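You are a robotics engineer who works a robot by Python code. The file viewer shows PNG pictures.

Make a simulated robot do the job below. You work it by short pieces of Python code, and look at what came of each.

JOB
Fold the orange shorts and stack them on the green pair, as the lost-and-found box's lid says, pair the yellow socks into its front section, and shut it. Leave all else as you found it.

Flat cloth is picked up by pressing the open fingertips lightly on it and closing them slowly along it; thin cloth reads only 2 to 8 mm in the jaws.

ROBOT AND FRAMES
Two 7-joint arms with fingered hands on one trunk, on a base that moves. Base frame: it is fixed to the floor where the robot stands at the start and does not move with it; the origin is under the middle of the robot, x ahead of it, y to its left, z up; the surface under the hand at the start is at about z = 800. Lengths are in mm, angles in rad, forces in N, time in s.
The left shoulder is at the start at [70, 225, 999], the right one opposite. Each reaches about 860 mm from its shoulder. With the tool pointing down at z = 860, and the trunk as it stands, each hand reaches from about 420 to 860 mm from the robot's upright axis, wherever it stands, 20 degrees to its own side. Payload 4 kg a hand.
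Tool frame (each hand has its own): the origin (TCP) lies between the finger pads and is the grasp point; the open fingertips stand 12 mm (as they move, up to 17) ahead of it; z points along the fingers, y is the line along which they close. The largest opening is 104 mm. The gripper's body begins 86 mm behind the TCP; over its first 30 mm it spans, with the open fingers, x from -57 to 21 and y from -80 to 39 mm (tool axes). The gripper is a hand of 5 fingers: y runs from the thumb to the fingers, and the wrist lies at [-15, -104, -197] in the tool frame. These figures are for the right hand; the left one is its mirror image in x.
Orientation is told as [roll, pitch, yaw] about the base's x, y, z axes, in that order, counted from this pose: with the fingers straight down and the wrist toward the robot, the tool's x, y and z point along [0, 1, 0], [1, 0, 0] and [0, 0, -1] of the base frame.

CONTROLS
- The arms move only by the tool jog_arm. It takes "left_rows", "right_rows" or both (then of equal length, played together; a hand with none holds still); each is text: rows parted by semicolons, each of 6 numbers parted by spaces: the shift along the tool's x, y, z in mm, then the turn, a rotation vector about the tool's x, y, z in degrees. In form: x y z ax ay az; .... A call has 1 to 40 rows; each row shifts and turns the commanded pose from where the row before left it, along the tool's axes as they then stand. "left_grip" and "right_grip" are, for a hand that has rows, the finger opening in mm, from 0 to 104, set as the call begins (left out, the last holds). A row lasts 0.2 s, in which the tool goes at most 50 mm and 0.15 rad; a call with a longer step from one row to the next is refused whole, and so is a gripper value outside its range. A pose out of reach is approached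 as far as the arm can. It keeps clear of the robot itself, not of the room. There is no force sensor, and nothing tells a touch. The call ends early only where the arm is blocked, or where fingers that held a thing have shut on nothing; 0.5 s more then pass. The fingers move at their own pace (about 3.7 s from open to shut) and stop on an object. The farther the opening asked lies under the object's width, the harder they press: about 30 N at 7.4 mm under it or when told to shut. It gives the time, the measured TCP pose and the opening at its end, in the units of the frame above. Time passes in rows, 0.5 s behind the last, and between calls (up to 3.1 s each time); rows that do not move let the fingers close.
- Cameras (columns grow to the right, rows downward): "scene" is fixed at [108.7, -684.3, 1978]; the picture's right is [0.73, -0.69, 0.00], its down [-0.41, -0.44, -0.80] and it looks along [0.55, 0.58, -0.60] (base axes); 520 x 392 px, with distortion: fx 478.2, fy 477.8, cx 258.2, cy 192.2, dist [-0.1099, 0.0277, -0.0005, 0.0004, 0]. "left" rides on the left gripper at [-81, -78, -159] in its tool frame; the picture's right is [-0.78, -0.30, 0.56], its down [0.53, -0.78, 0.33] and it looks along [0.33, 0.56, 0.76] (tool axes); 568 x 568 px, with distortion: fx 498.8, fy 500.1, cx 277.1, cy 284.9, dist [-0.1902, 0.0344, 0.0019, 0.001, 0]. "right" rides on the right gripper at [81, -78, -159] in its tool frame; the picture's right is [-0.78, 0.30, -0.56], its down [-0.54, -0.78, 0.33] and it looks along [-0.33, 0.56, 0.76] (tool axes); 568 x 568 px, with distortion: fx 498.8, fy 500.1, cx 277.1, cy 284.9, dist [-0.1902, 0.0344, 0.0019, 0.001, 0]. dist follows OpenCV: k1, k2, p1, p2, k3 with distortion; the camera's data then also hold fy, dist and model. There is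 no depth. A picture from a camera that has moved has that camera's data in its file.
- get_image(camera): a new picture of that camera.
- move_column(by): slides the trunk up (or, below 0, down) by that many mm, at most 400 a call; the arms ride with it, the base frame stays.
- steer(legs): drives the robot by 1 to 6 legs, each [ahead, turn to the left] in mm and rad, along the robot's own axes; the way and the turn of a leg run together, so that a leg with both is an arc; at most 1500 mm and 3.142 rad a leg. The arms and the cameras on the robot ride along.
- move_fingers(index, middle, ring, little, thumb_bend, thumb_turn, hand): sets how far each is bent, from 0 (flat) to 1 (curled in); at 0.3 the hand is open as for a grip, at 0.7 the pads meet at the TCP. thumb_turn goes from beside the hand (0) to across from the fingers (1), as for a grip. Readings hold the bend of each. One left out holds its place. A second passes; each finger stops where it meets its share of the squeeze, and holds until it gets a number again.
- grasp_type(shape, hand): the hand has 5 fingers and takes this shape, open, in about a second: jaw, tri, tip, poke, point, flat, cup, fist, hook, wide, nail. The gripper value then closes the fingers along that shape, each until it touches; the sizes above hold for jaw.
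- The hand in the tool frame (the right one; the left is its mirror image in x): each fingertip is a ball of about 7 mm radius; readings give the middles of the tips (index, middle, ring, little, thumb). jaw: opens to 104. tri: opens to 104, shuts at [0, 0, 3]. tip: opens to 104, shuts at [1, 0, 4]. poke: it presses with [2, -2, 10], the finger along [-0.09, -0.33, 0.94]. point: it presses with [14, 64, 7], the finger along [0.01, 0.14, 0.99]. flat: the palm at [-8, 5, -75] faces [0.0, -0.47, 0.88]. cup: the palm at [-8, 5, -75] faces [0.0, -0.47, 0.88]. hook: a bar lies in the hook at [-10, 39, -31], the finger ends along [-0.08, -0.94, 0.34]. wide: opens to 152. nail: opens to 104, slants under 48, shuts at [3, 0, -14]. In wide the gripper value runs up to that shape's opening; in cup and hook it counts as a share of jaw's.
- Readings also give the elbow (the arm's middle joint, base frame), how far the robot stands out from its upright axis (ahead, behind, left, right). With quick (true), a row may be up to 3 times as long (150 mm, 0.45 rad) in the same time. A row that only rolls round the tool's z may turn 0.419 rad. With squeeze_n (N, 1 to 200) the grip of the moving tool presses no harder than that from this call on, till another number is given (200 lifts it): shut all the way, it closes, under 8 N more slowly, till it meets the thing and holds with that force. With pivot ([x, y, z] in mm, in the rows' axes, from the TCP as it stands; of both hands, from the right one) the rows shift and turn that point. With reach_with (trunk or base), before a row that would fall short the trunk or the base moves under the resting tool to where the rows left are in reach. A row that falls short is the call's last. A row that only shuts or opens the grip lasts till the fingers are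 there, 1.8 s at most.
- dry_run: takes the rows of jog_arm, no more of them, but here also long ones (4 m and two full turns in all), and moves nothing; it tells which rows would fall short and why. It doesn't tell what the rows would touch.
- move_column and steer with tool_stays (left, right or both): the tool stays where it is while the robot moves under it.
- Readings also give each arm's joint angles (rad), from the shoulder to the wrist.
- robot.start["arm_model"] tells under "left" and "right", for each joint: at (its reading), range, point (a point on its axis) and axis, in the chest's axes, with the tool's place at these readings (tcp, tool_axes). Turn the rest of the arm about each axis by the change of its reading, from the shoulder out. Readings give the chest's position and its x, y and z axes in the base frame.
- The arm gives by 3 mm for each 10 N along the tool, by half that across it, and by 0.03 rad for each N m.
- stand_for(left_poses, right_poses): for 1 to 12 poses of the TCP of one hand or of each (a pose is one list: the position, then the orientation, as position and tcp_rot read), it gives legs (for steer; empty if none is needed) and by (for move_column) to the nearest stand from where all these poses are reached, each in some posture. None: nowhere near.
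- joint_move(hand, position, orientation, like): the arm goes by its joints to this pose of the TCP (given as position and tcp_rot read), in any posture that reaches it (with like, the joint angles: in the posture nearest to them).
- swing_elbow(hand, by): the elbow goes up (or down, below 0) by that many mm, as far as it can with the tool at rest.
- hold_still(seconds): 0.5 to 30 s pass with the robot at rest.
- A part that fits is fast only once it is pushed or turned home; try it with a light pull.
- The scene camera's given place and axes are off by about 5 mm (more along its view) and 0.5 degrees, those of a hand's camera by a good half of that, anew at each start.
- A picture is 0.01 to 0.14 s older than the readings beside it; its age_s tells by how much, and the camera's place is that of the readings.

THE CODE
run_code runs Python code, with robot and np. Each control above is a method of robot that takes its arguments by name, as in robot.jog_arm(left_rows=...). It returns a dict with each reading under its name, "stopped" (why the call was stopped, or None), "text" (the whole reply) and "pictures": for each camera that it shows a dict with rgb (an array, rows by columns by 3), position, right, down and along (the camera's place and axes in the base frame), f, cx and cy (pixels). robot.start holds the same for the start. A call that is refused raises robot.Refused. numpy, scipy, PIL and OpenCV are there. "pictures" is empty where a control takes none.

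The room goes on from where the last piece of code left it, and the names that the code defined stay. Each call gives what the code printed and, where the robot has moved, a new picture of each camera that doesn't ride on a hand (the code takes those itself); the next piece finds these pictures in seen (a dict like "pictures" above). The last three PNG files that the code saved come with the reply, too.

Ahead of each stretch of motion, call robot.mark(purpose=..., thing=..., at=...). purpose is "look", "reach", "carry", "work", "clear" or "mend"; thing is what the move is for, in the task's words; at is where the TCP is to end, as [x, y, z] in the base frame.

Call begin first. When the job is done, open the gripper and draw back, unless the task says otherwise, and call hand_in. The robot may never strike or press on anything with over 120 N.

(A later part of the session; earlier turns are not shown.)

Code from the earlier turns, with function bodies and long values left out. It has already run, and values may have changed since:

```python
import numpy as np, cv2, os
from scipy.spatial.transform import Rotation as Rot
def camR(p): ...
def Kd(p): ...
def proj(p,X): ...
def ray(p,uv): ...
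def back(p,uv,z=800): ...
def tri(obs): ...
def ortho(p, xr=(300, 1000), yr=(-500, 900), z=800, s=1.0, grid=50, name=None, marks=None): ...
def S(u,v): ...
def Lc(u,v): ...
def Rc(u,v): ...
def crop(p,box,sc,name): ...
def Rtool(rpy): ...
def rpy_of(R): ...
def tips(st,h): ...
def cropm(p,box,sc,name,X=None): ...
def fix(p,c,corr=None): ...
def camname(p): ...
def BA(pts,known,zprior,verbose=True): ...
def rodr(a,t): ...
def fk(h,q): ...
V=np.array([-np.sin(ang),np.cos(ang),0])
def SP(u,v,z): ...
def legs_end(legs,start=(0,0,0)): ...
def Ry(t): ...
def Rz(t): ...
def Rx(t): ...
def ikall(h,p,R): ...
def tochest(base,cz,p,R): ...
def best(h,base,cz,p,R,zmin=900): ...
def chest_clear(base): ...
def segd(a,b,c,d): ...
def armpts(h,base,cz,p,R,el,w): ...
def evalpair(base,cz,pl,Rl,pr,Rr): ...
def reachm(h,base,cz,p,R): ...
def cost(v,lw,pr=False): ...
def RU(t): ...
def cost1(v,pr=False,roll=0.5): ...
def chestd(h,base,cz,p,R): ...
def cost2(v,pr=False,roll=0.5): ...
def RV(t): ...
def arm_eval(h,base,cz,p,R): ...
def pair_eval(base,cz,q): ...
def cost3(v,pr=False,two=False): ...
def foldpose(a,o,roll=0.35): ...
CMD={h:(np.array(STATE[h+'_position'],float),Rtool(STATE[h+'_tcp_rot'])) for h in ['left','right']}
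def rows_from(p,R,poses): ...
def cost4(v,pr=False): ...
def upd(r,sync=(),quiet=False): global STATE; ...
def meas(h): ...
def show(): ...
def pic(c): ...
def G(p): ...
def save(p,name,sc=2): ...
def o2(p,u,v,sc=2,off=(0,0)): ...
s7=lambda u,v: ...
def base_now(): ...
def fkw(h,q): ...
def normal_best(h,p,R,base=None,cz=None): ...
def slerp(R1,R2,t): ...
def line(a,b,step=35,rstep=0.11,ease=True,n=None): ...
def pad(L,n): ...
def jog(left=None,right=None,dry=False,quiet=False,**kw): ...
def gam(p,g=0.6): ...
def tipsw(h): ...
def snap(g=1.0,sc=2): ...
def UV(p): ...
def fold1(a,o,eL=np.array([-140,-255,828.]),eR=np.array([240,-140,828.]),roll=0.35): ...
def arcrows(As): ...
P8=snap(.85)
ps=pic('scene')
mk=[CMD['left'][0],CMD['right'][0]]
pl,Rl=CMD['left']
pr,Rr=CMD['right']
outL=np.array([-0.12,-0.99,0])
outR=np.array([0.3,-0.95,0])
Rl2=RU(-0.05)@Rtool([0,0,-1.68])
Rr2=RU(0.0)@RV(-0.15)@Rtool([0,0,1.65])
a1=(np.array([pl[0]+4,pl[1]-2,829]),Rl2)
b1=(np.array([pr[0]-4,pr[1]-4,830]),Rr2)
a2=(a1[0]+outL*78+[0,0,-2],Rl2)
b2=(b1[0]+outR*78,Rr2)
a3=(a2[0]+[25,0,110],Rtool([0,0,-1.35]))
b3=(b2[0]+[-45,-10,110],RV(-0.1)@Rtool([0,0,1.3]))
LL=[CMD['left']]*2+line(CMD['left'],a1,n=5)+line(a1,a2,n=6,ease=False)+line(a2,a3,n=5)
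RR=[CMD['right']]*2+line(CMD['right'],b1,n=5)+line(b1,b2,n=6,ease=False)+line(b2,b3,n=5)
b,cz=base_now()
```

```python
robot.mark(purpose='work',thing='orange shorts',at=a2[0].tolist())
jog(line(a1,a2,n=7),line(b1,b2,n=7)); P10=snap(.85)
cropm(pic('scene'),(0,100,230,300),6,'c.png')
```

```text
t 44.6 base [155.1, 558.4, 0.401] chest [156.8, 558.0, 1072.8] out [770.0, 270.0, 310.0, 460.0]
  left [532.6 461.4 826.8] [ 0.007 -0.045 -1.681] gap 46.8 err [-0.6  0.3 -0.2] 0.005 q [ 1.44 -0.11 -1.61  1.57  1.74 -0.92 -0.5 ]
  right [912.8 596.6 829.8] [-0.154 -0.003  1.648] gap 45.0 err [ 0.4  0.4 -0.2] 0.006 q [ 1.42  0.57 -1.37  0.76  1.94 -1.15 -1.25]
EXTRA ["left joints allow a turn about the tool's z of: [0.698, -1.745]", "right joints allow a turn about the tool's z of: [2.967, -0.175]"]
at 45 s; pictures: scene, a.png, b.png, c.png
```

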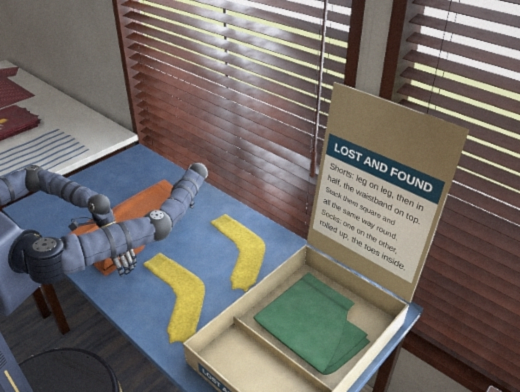

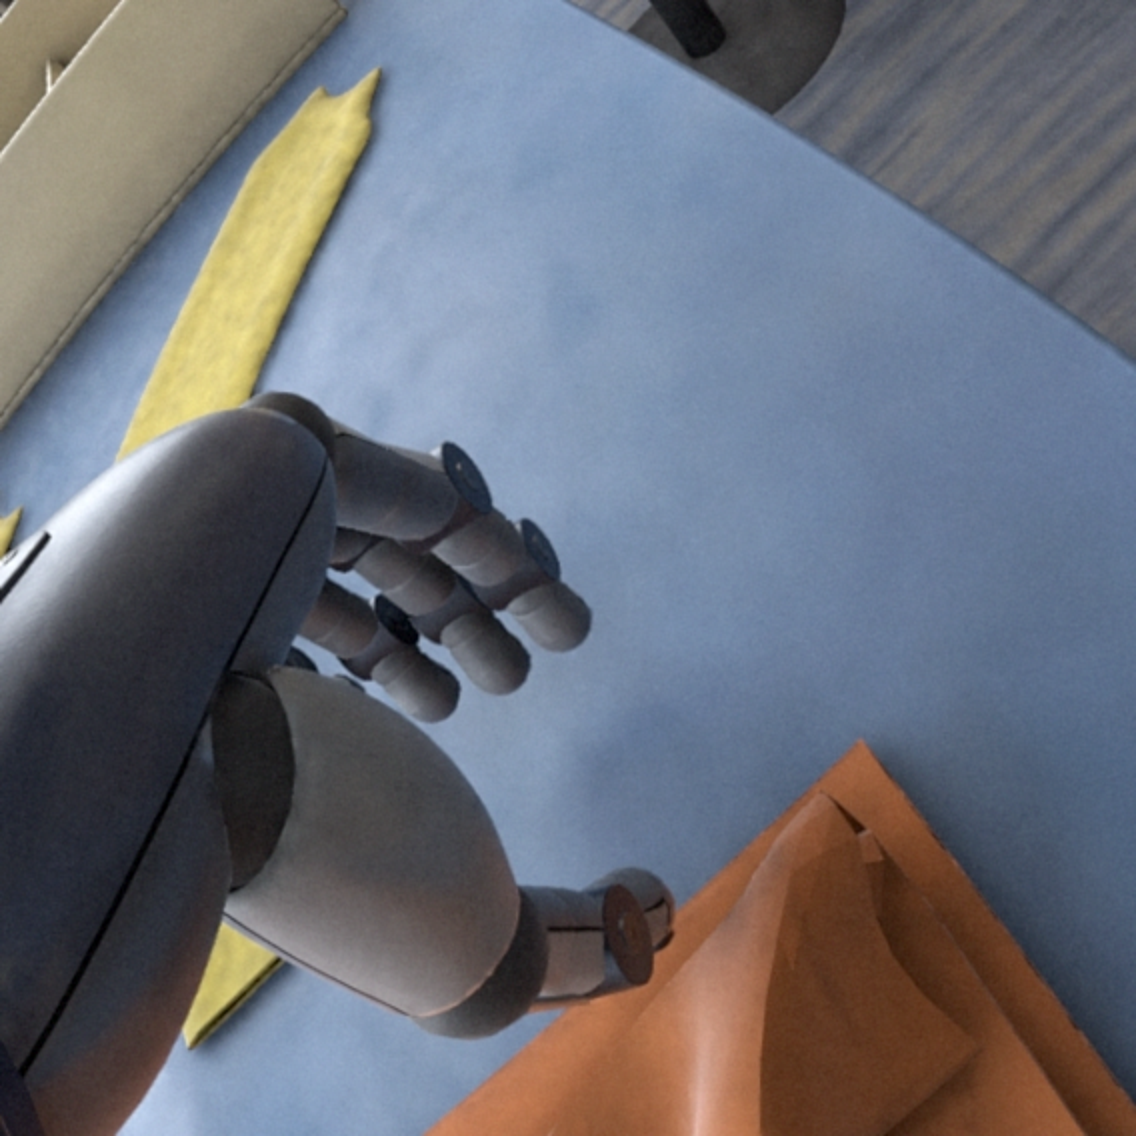

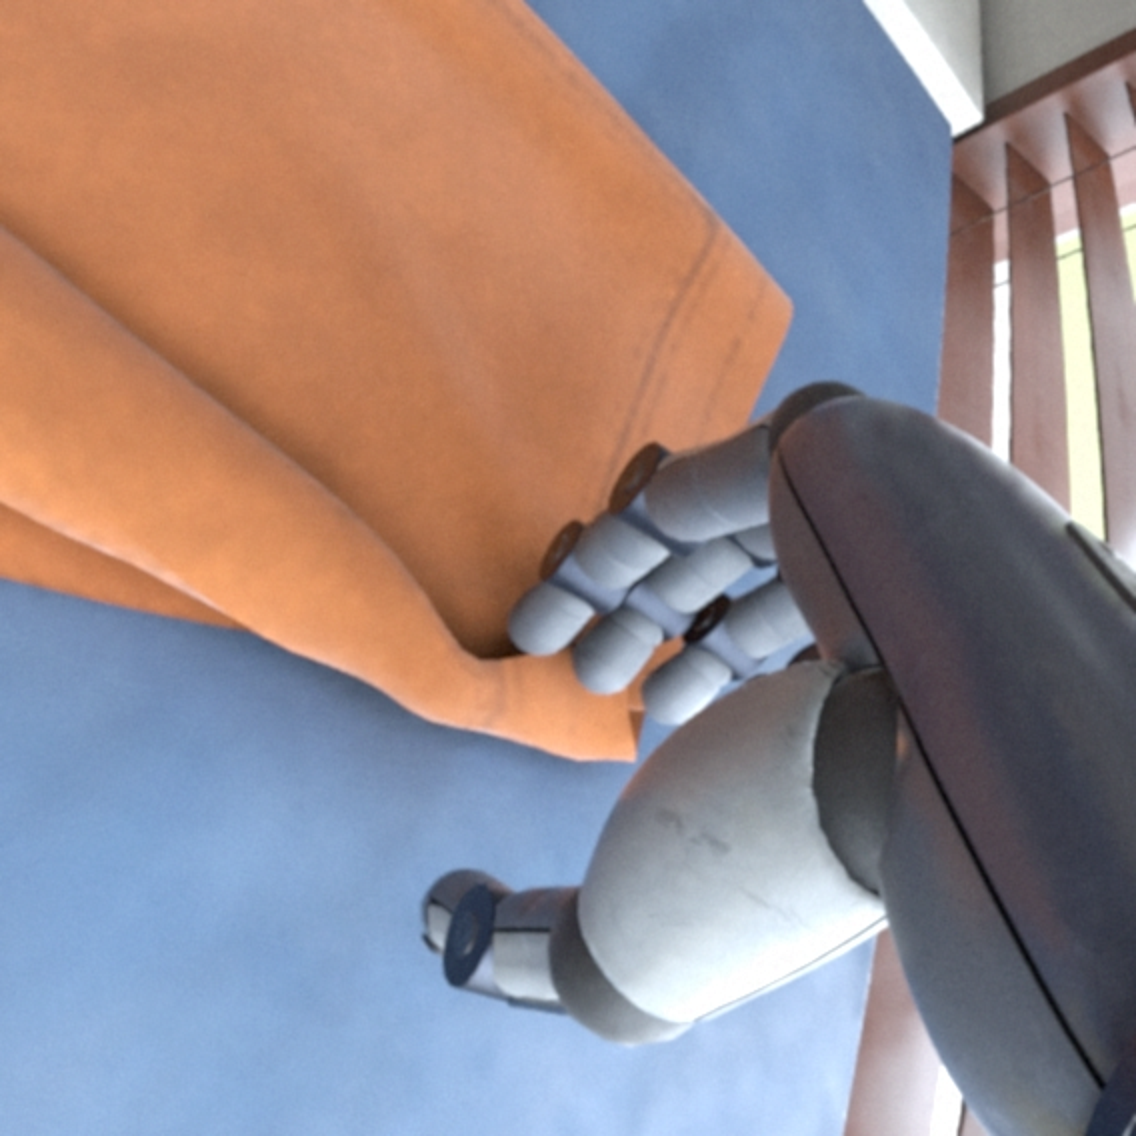

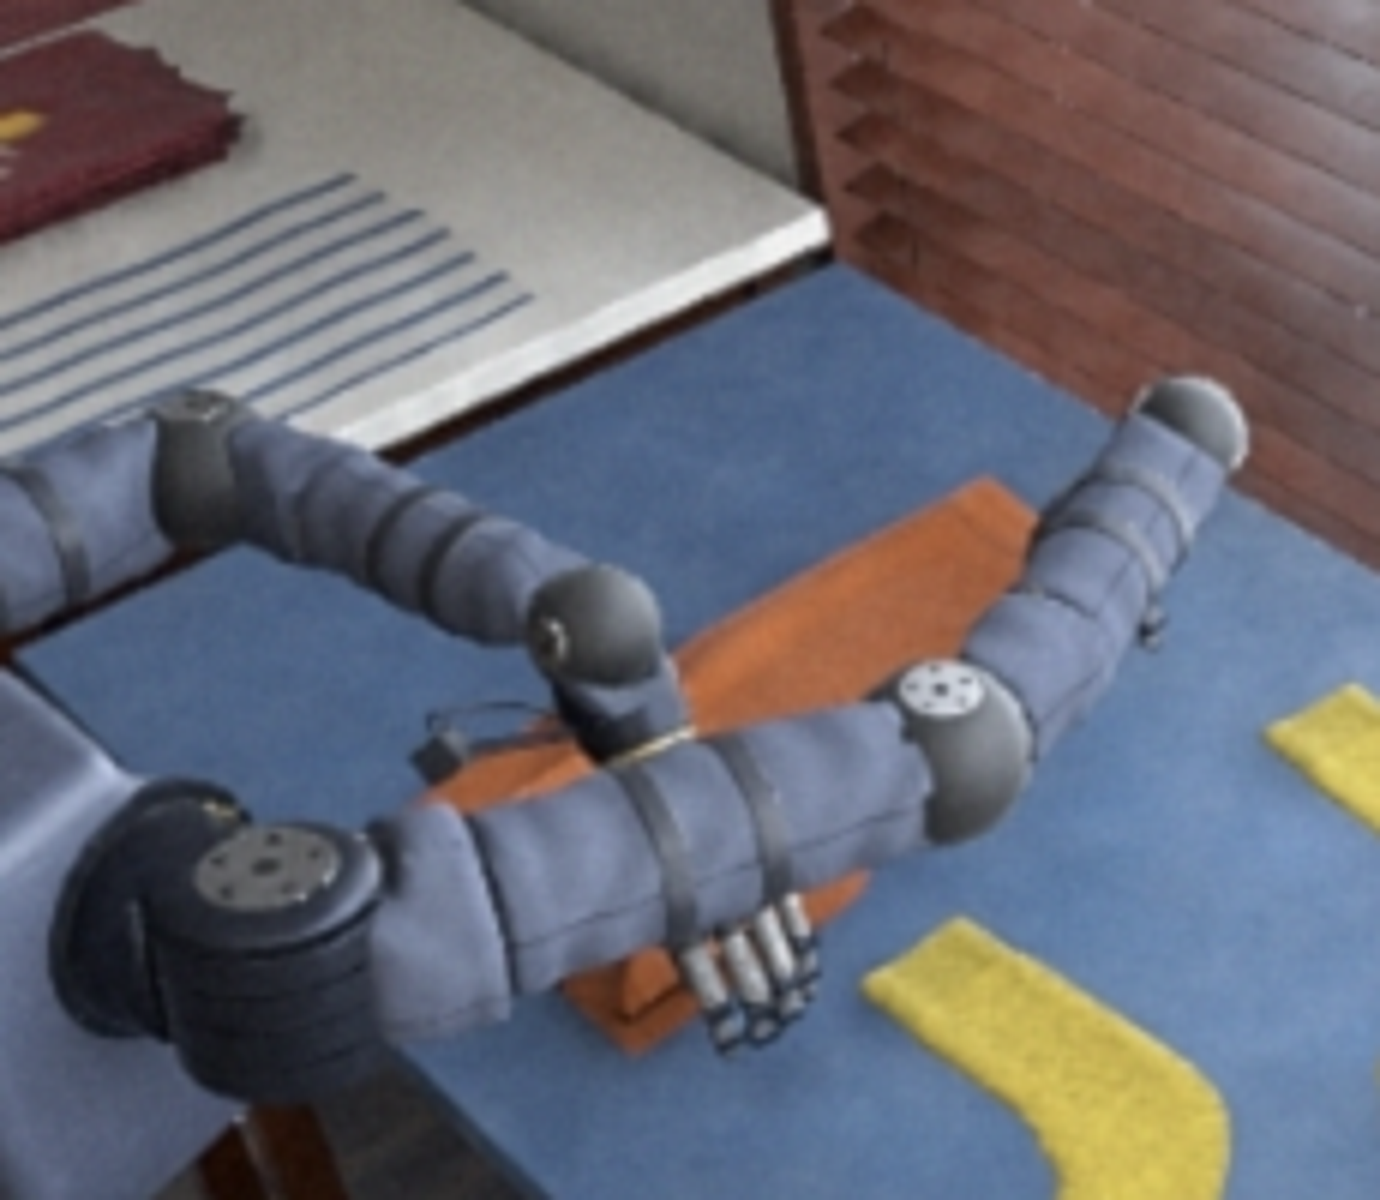

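```python
a3=(np.array([535,600,960.]),Rtool([0,0,-0.75])); b3=(np.array([800,520,950.]),Rtool([0,0,1.45]))
def spline(poses,n,ease=0.6):
    from scipy.interpolate import CubicSpline,PchipInterpolator
    from scipy.spatial.transform import RotationSpline
    P_=np.array([p for p,R in poses],float); Rs=[R for p,R in poses]
    seg=[max(np.linalg.norm(P_[i+1]-P_[i]),280*np.linalg.norm(Rot.from_matrix(Rs[i].T@Rs[i+1]).as_rotvec()),1e-3) for i in range(len(poses)-1)]
    s=np.r_[0,np.cumsum(seg)]; f=PchipInterpolator(s,P_)
    t=np.arange(1,n+1)/n; t=((1-ease)*t+ease*t*t*(3-2*t))*s[-1]
    out=[]
    for x in t:
        i=min(np.searchsorted(s,x,side='right')-1,len(seg)-1)
        out.append((f(x),slerp(Rs[i],Rs[i+1],(x-s[i])/seg[i])))
    return out
def stepmax(h,L):
    L=[CMD[h]]+list(L)
    return round(max(np.linalg.norm(L[i+1][0]-L[i][0]) for i in range(len(L)-1))),round(max(np.linalg.norm(Rot.from_matrix(L[i][1].T@L[i+1][1]).as_rotvec()) for i in range(len(L)-1)),3)
LL=spline([CMD['left'],(a2[0]+[0,8,55],a2[1]),a3],11); RR=spline([CMD['right'],(b2[0]+[-4,-8,50],b2[1]),b3],11)
print(stepmax('left',LL),stepmax('right',RR),np.round(pair_eval(*base_now(),[*a3,*b3]),2))
r=jog(LL,RR,dry=True)
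if 'short' not in r['text']:
    robot.mark(purpose='mend',thing='orange shorts',at=b3[0].tolist())
    jog(LL,RR); P11=snap(.85)
    cropm(pic('scene'),(0,100,230,300),6,'c.png')
```

```text
(25, np.float64(0.133)) (24, np.float64(0.04)) [0.45 0.8  0.79 0.19]
every row is in reach
t 47.2 base [155.1, 558.4, 0.401] chest [156.6, 558.0, 1072.6] out [650.0, 270.0, 360.0, 560.0]
  left [535.  599.9 960.5] [-0.002 -0.005 -0.752] gap 46.8 err [ 0.  -0.1  0.5] 0.006 q [ 1.91  0.3  -1.6   2.07  1.46 -0.97  0.76]
  right [799.4 520.3 949.9] [-0.004  0.     1.445] gap 45.0 err [-0.6  0.3 -0.1] 0.006 q [ 1.63  1.03 -1.43  1.48  1.95 -1.23 -0.62]
EXTRA ["left joints allow a turn about the tool's z of: [2.967, -2.269]", "right joints allow a turn about the tool's z of: [3.84, -1.396]"]
at 47 s; pictures: scene, a.png, b.png, c.png
```

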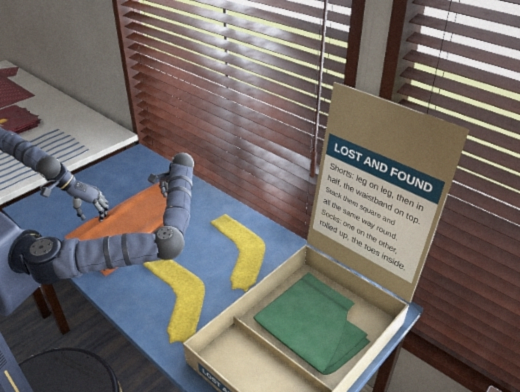

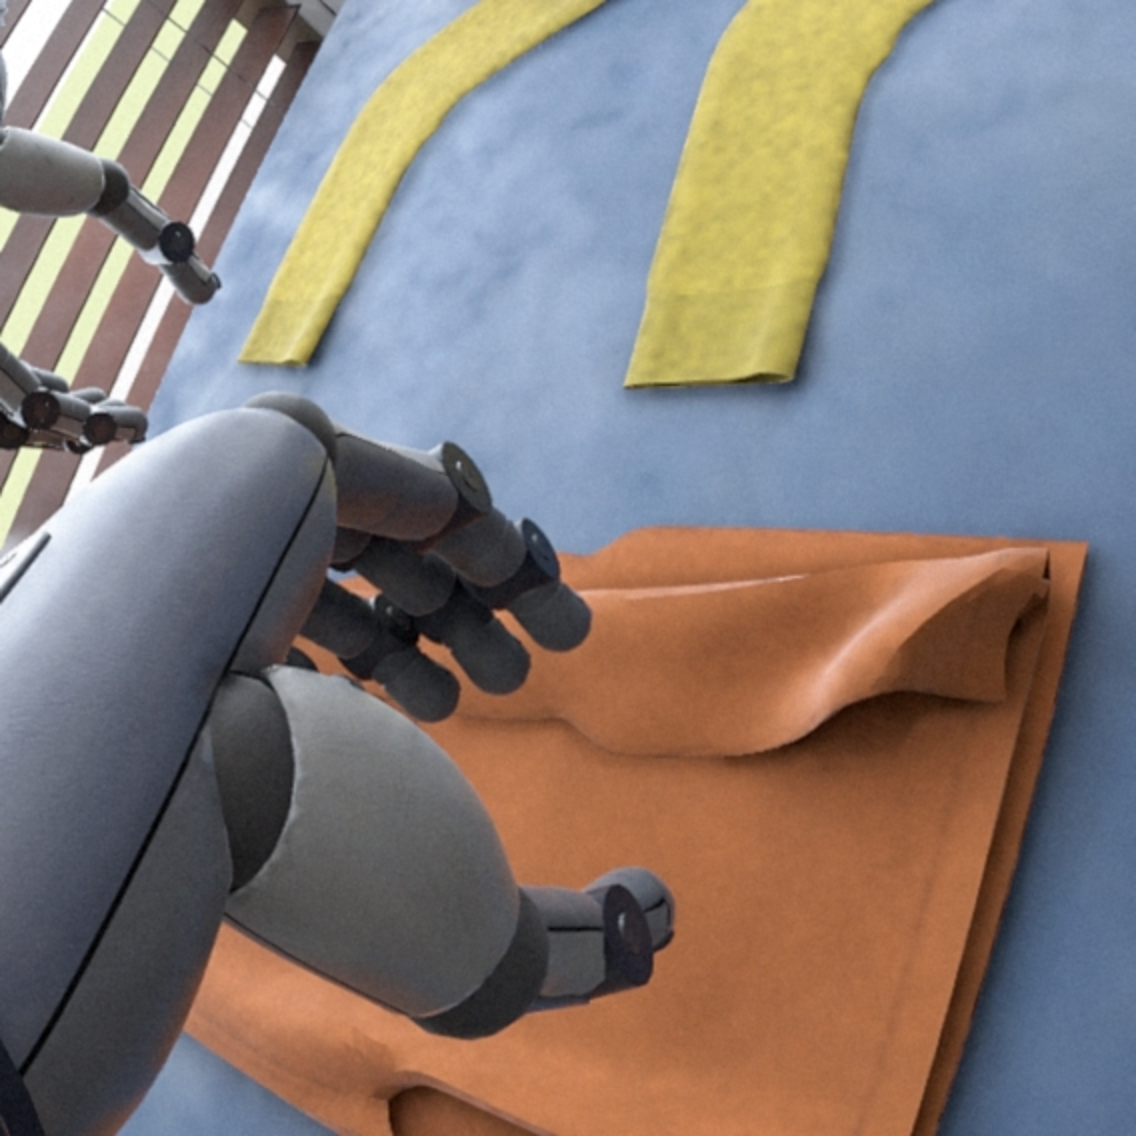

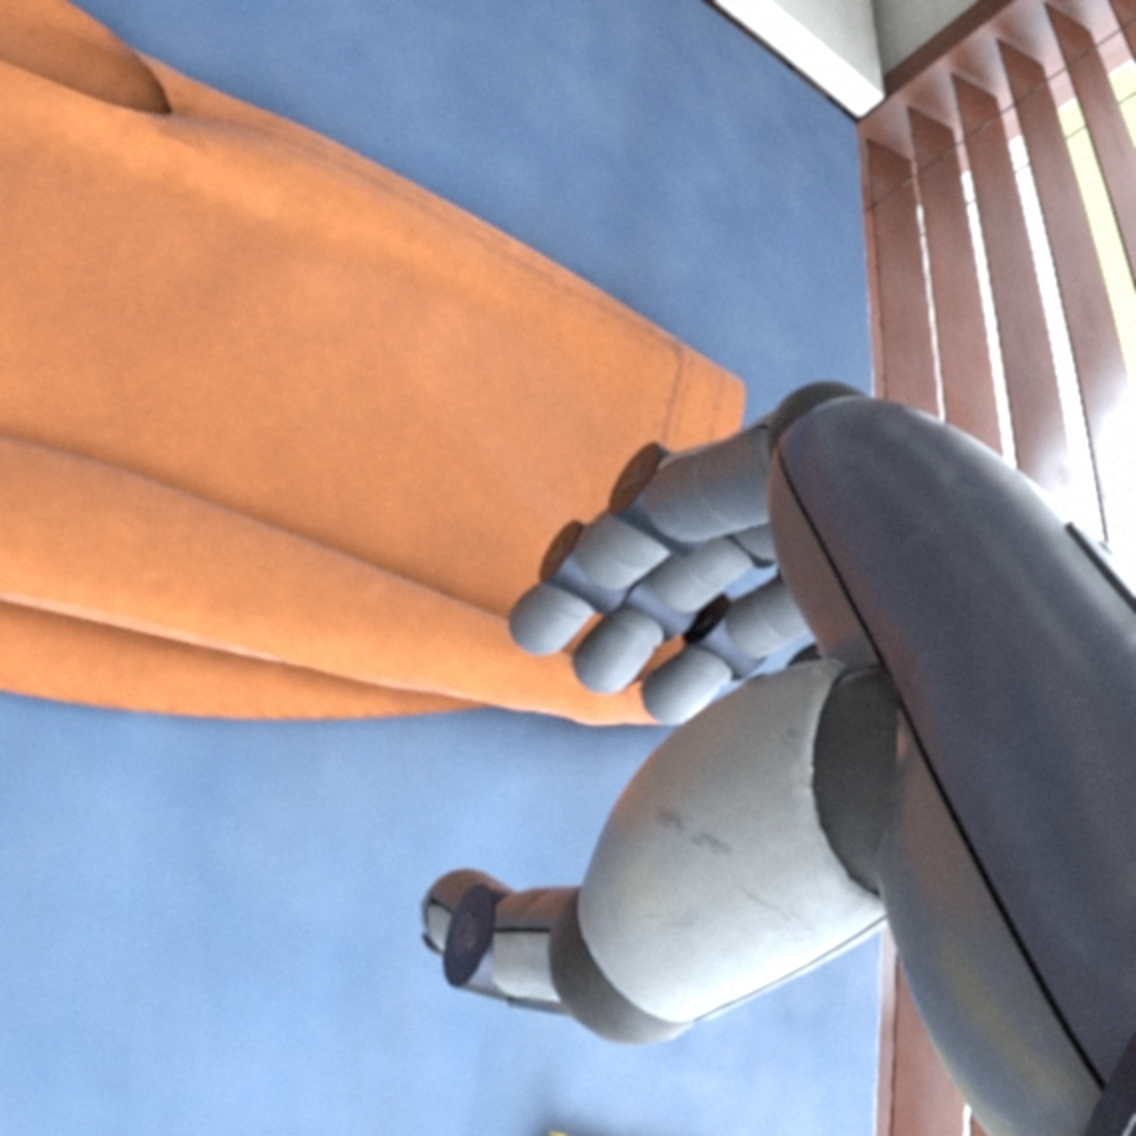

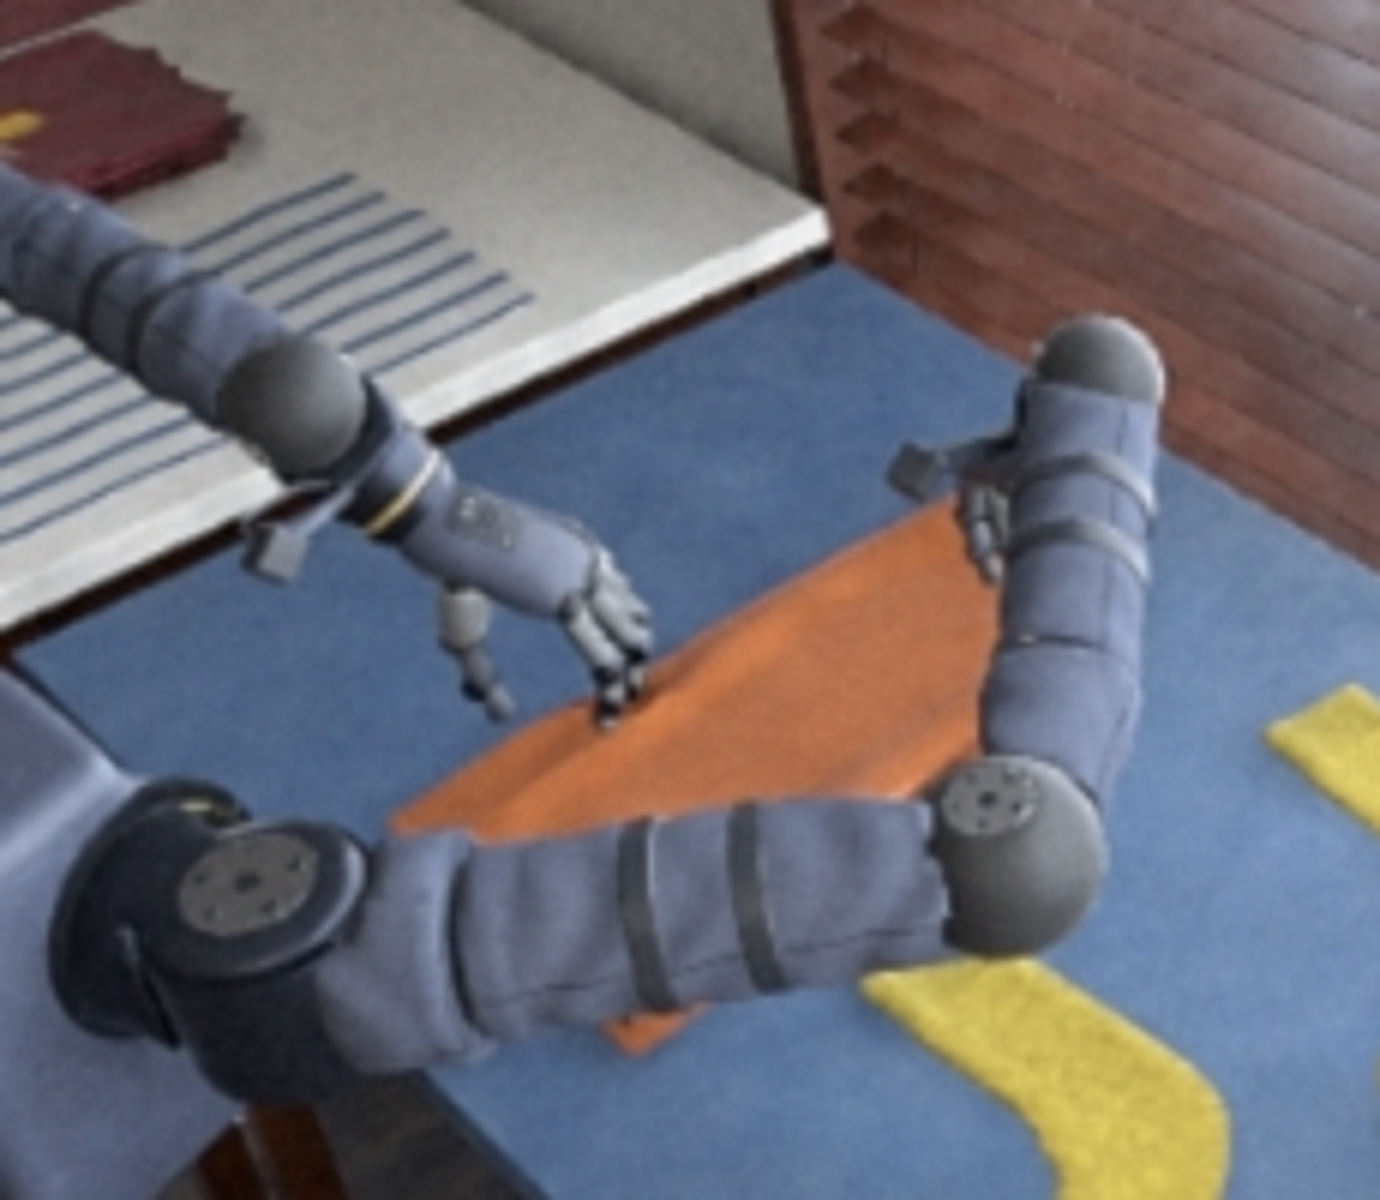

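```python
ps=pic('scene')
def enh(p,g=1.0,k=1.0):
    q=dict(p); a=p['rgb'].astype(np.float32); bl=cv2.GaussianBlur(a,(0,0),12); a=cv2.GaussianBlur(a,(0,0),0.7)
    q['rgb']=(255*(np.clip(a+k*(a-bl),0,255)/255)**g).astype(np.uint8); return q
ortho(enh(G(ps)),xr=(400,1000),yr=(400,900),name='a.png',s=1.8,z=808)
ortho(enh(G(P11['left']),.8),xr=(400,1000),yr=(400,900),name='b.png',s=1.8,z=808)
ortho(enh(G(P11['right']),1.3),xr=(400,1000),yr=(400,900),name='c.png',s=1.8,z=808)
```

```text
at 47 s; pictures: a.png, b.png, c.png
```

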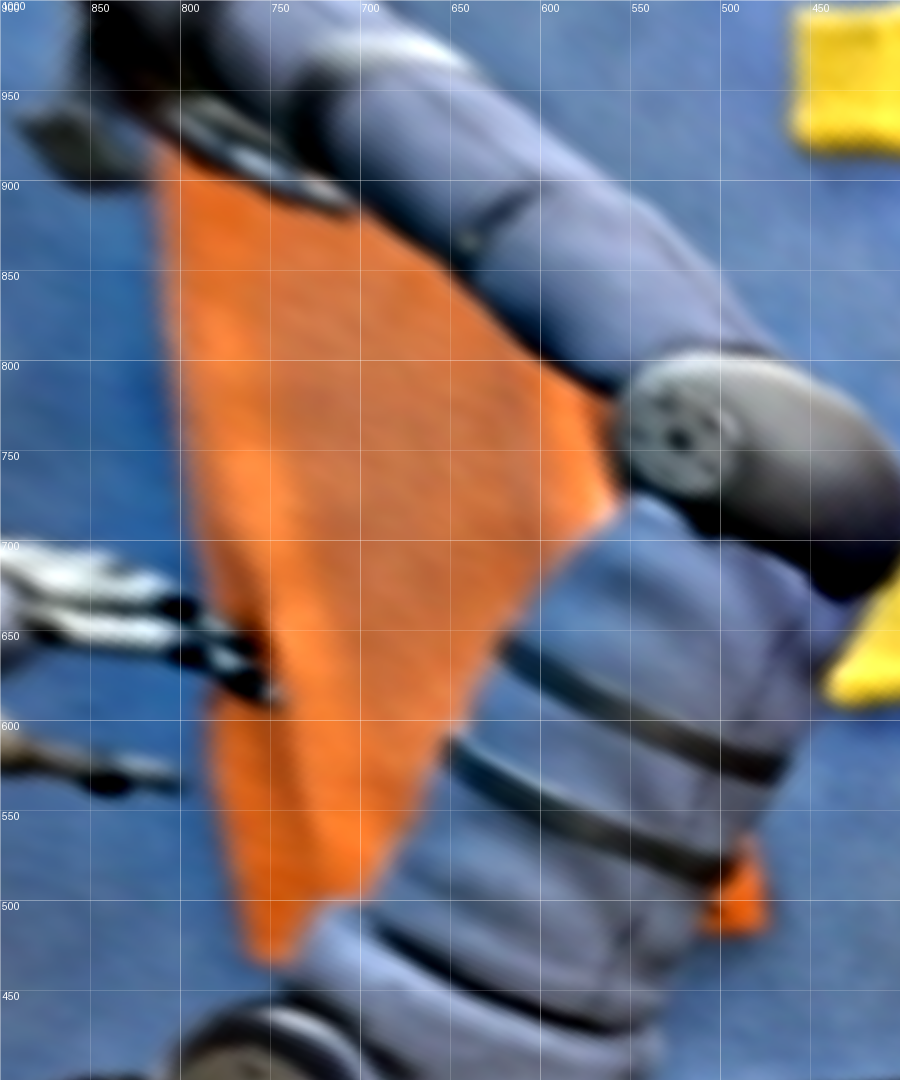

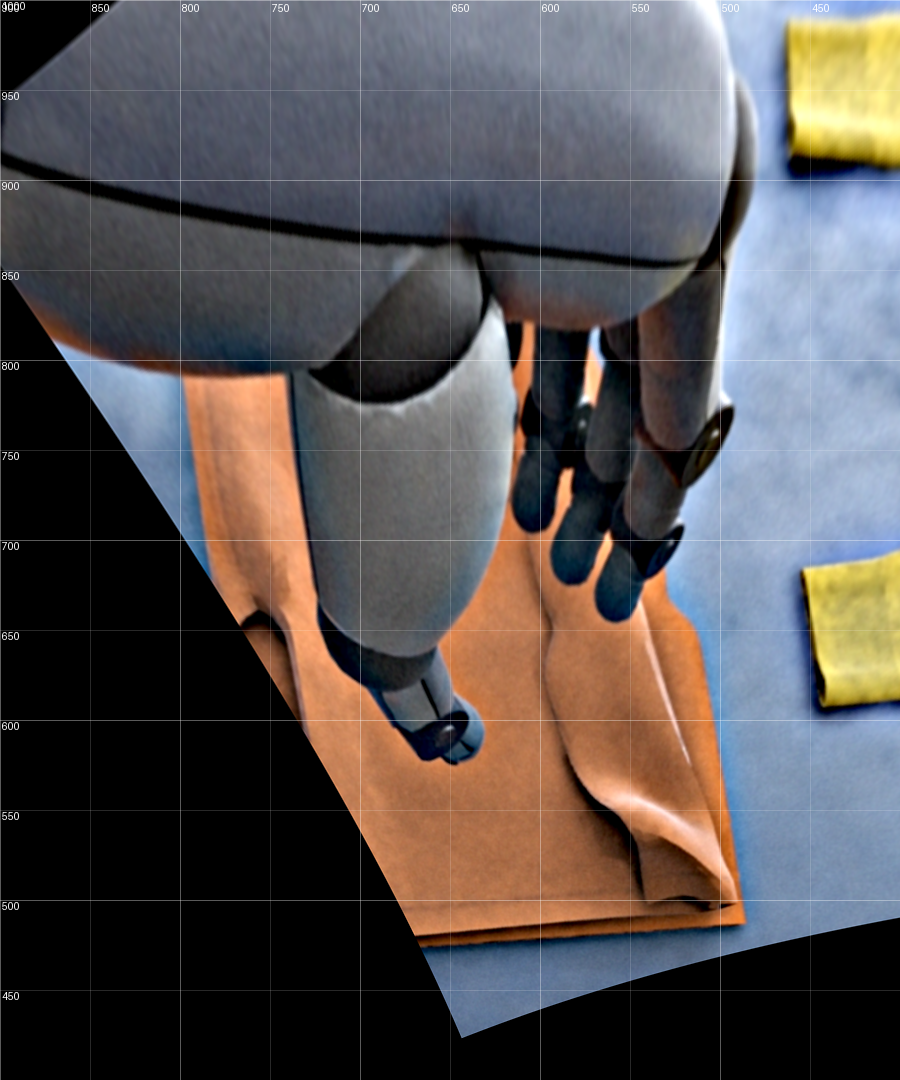

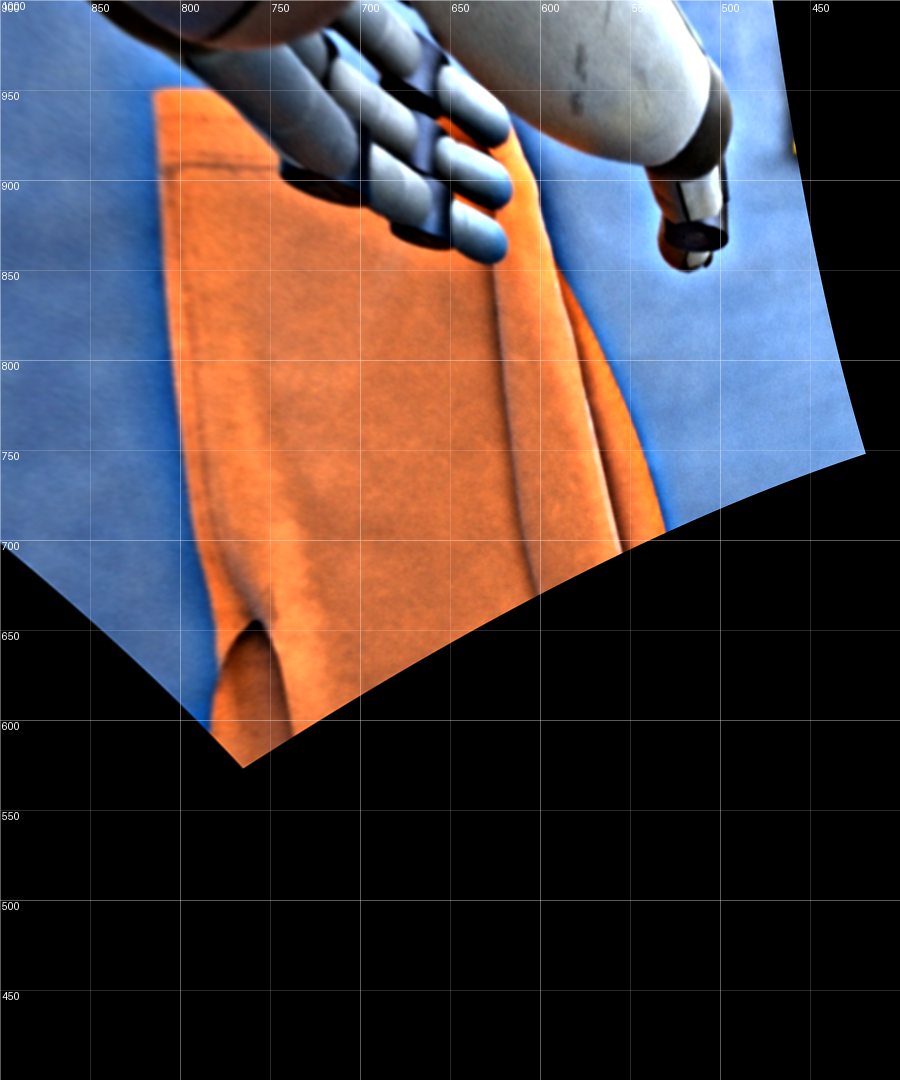

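```python
RLa=Rtool([0,0,-1.42])
l0=(np.array([605,692,850.]),RLa); l1=(np.array([605,692,813.3]),RLa); l2=(l1[0]+V*37,RLa)
RRa=RU(-0.2)@Rtool([0,0,1.72]); tipR=np.array([-3,52,4.])
hov=(np.array([690,625,875.])-RRa@tipR,RRa)
LL=spline([CMD['left'],(l0[0]+[-12,-12,30],RLa),l0],8,ease=0.3)+[(l0[0]*[1,1,0]+[0,0,z],RLa) for z in [832,821,815,813.3]]+line(l1,l2,n=6)
RR=[CMD['right']]*8+line(CMD['right'],hov,n=10)
print(stepmax('left',LL),stepmax('right',RR))
for i in [7,11,17]: print(np.round(pair_eval(*base_now(),[*LL[i],*RR[i]]),2))
r=jog(LL,RR,dry=True)
if 'short' not in r['text']:
    robot.mark(purpose='mend',thing='orange shorts',at=l2[0].tolist())
    jog(LL,RR,right_grip=90); P12=snap(.85)
    cropm(pic('scene'),(0,100,230,300),6,'c.png')
```

```text
(24, np.float64(0.113)) (17, np.float64(0.042))
[0.79 0.8  0.99 1.17]
[0.79 0.83 0.76 1.17]
[0.87 0.75 0.43 1.25]
every row is in reach
t 51.3 base [155.1, 558.4, 0.401] chest [156.4, 557.7, 1069.5] out [570.0, 270.0, 420.0, 540.0]
  left [602.3 727.3 815.1] [ 0.002 -0.005 -1.419] gap 46.4 err [ 0.1 -1.6  1.8] 0.005 q [ 1.43  0.47 -1.56  1.61  1.9  -1.03 -0.81]
  right [694.1 575.2 889.6] [0.014 0.202 1.719] gap 91.3 err [-0.5  0.2  0.3] 0.004 q [ 1.6   0.92 -1.51  1.77  1.83 -1.26 -0.49]
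EXTRA ["left joints allow a turn about the tool's z of: [2.443, -3.316]", "right joints allow a turn about the tool's z of: [3.491, -2.618]"]
at 51 s; pictures: scene, a.png, b.png, c.png
```

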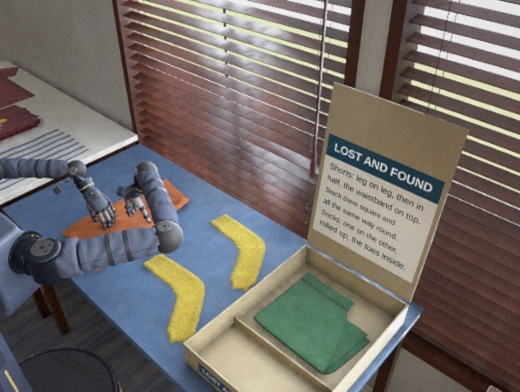

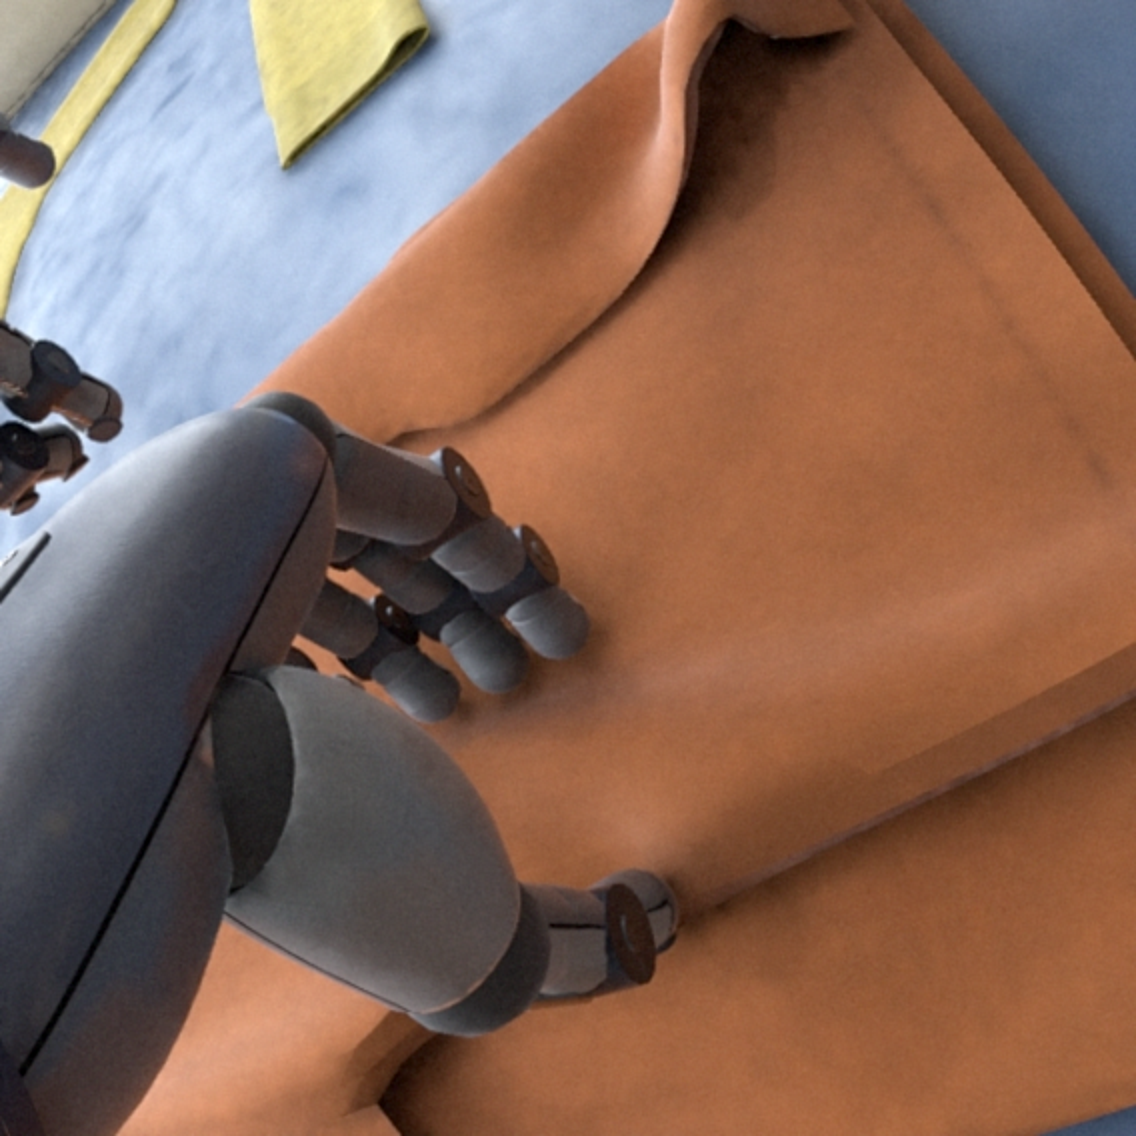

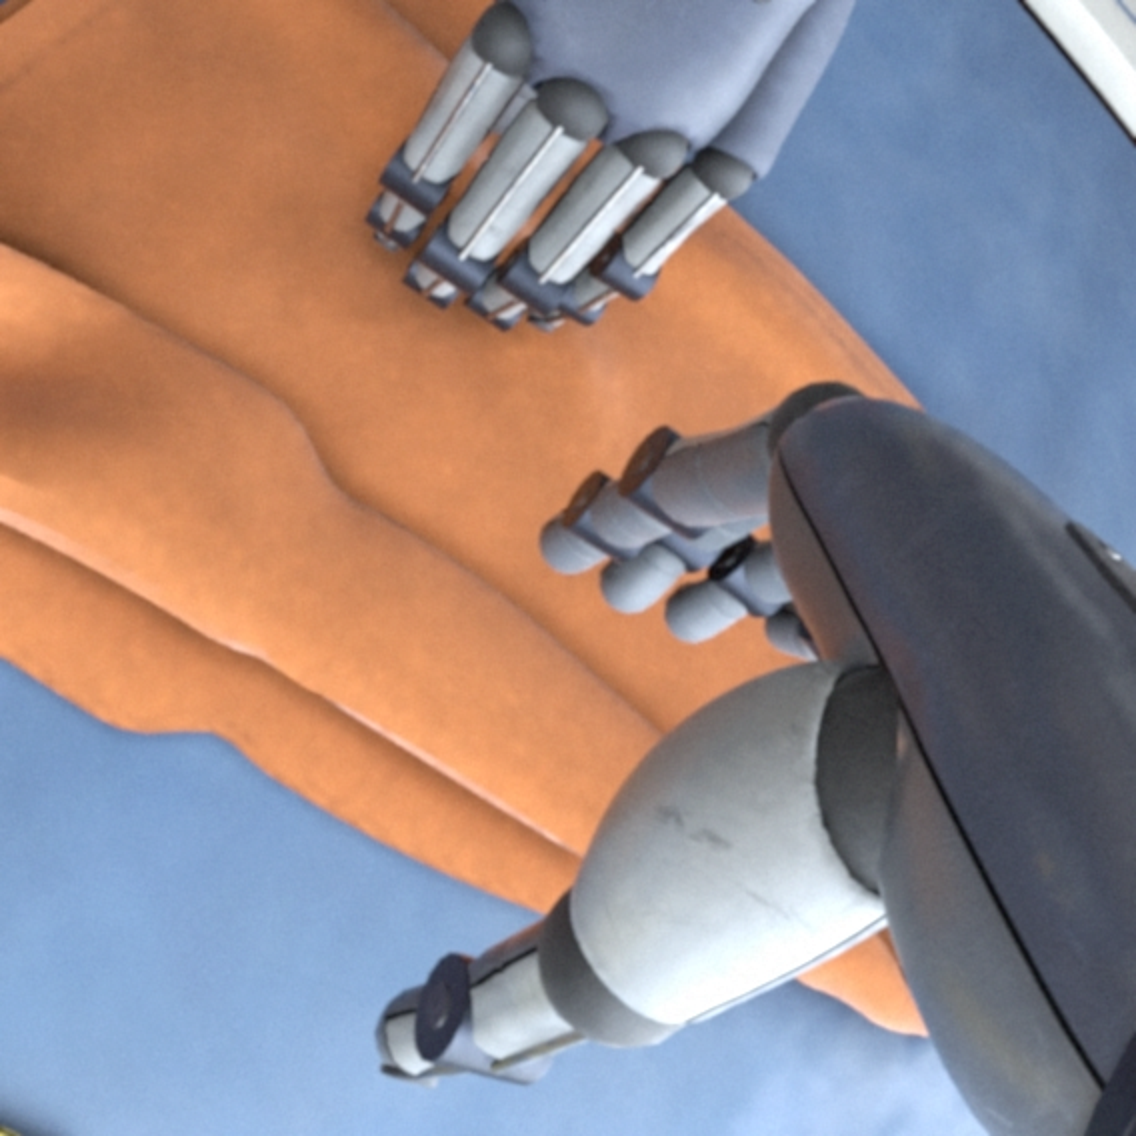

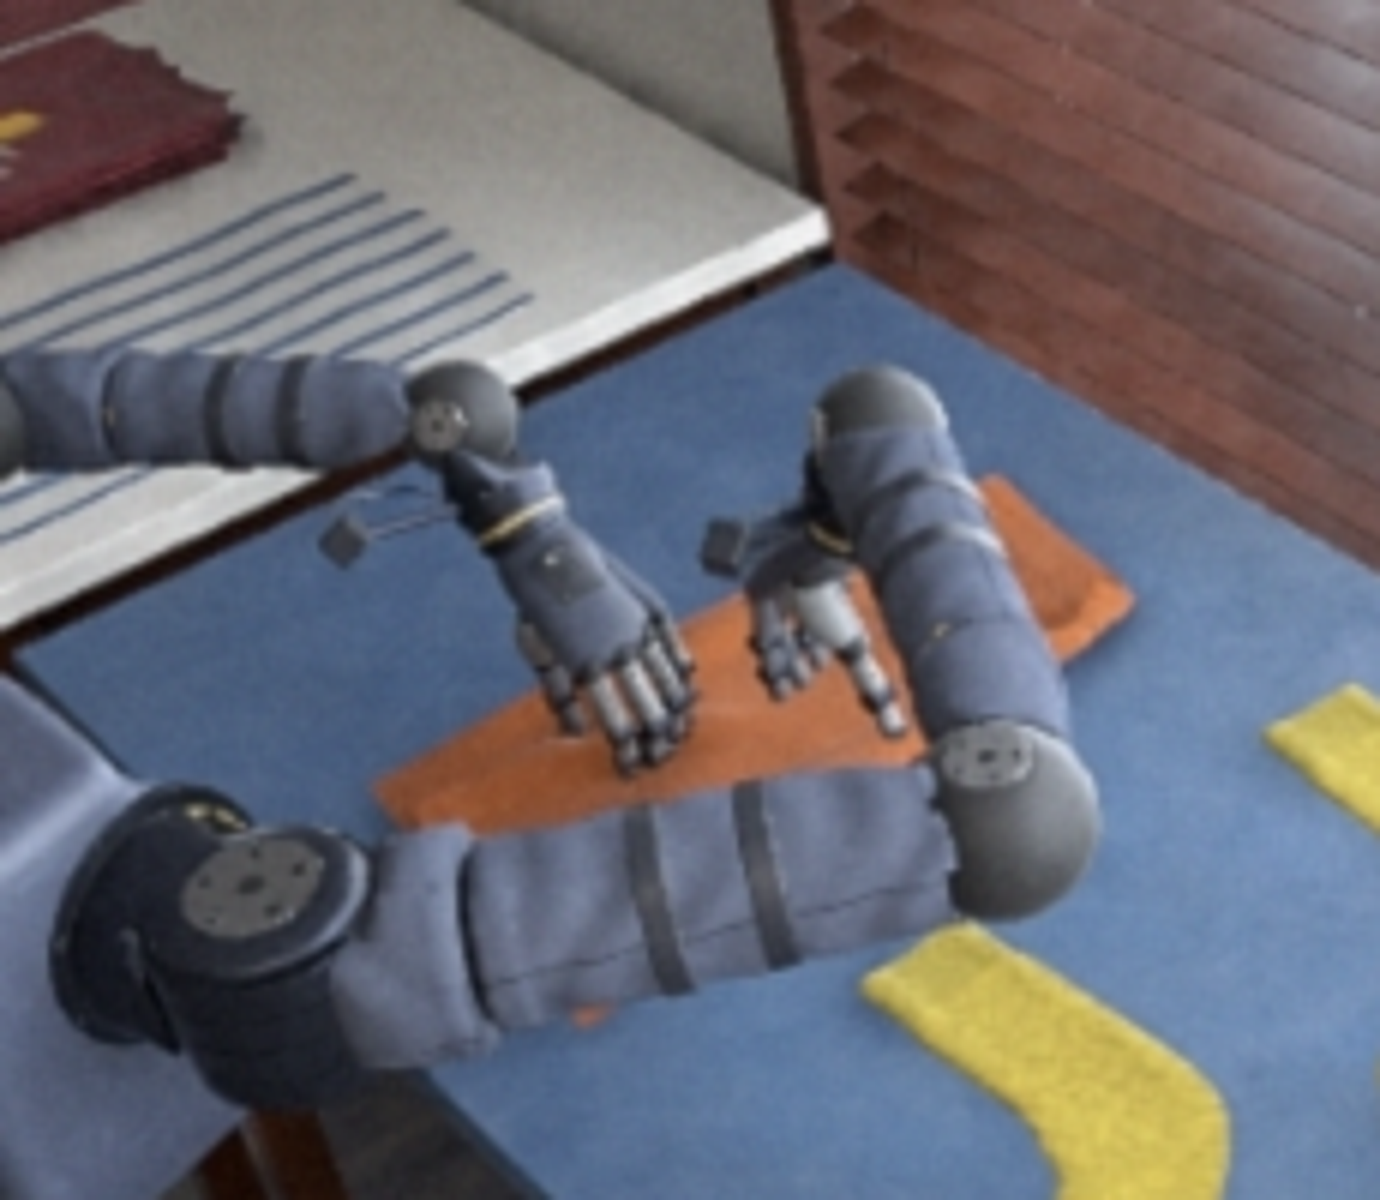

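```python
ps=pic('scene')
ortho(enh(G(ps)),xr=(400,1000),yr=(400,900),name='a.png',s=1.8,z=805)
ortho(enh(G(P12['left']),.9),xr=(400,1000),yr=(400,900),name='b.png',s=1.8,z=805)
ortho(enh(G(P12['right']),1.3),xr=(400,1000),yr=(400,900),name='c.png',s=1.8,z=807)
print(tipsw('left'),tipsw('right'))
```

```text
[[602.  697.8 811.9]
 [617.8 698.5 811.4]
 [634.5 701.  815.8]
 [650.3 702.  826.9]
 [597.6 759.2 811.7]] [[680.8 623.9 875.2]
 [697.8 625.9 875.4]
 [713.2 629.1 878.8]
 [727.5 634.9 894. ]
 [702.  523.3 898.3]]
at 51 s; pictures: a.png, b.png, c.png
```

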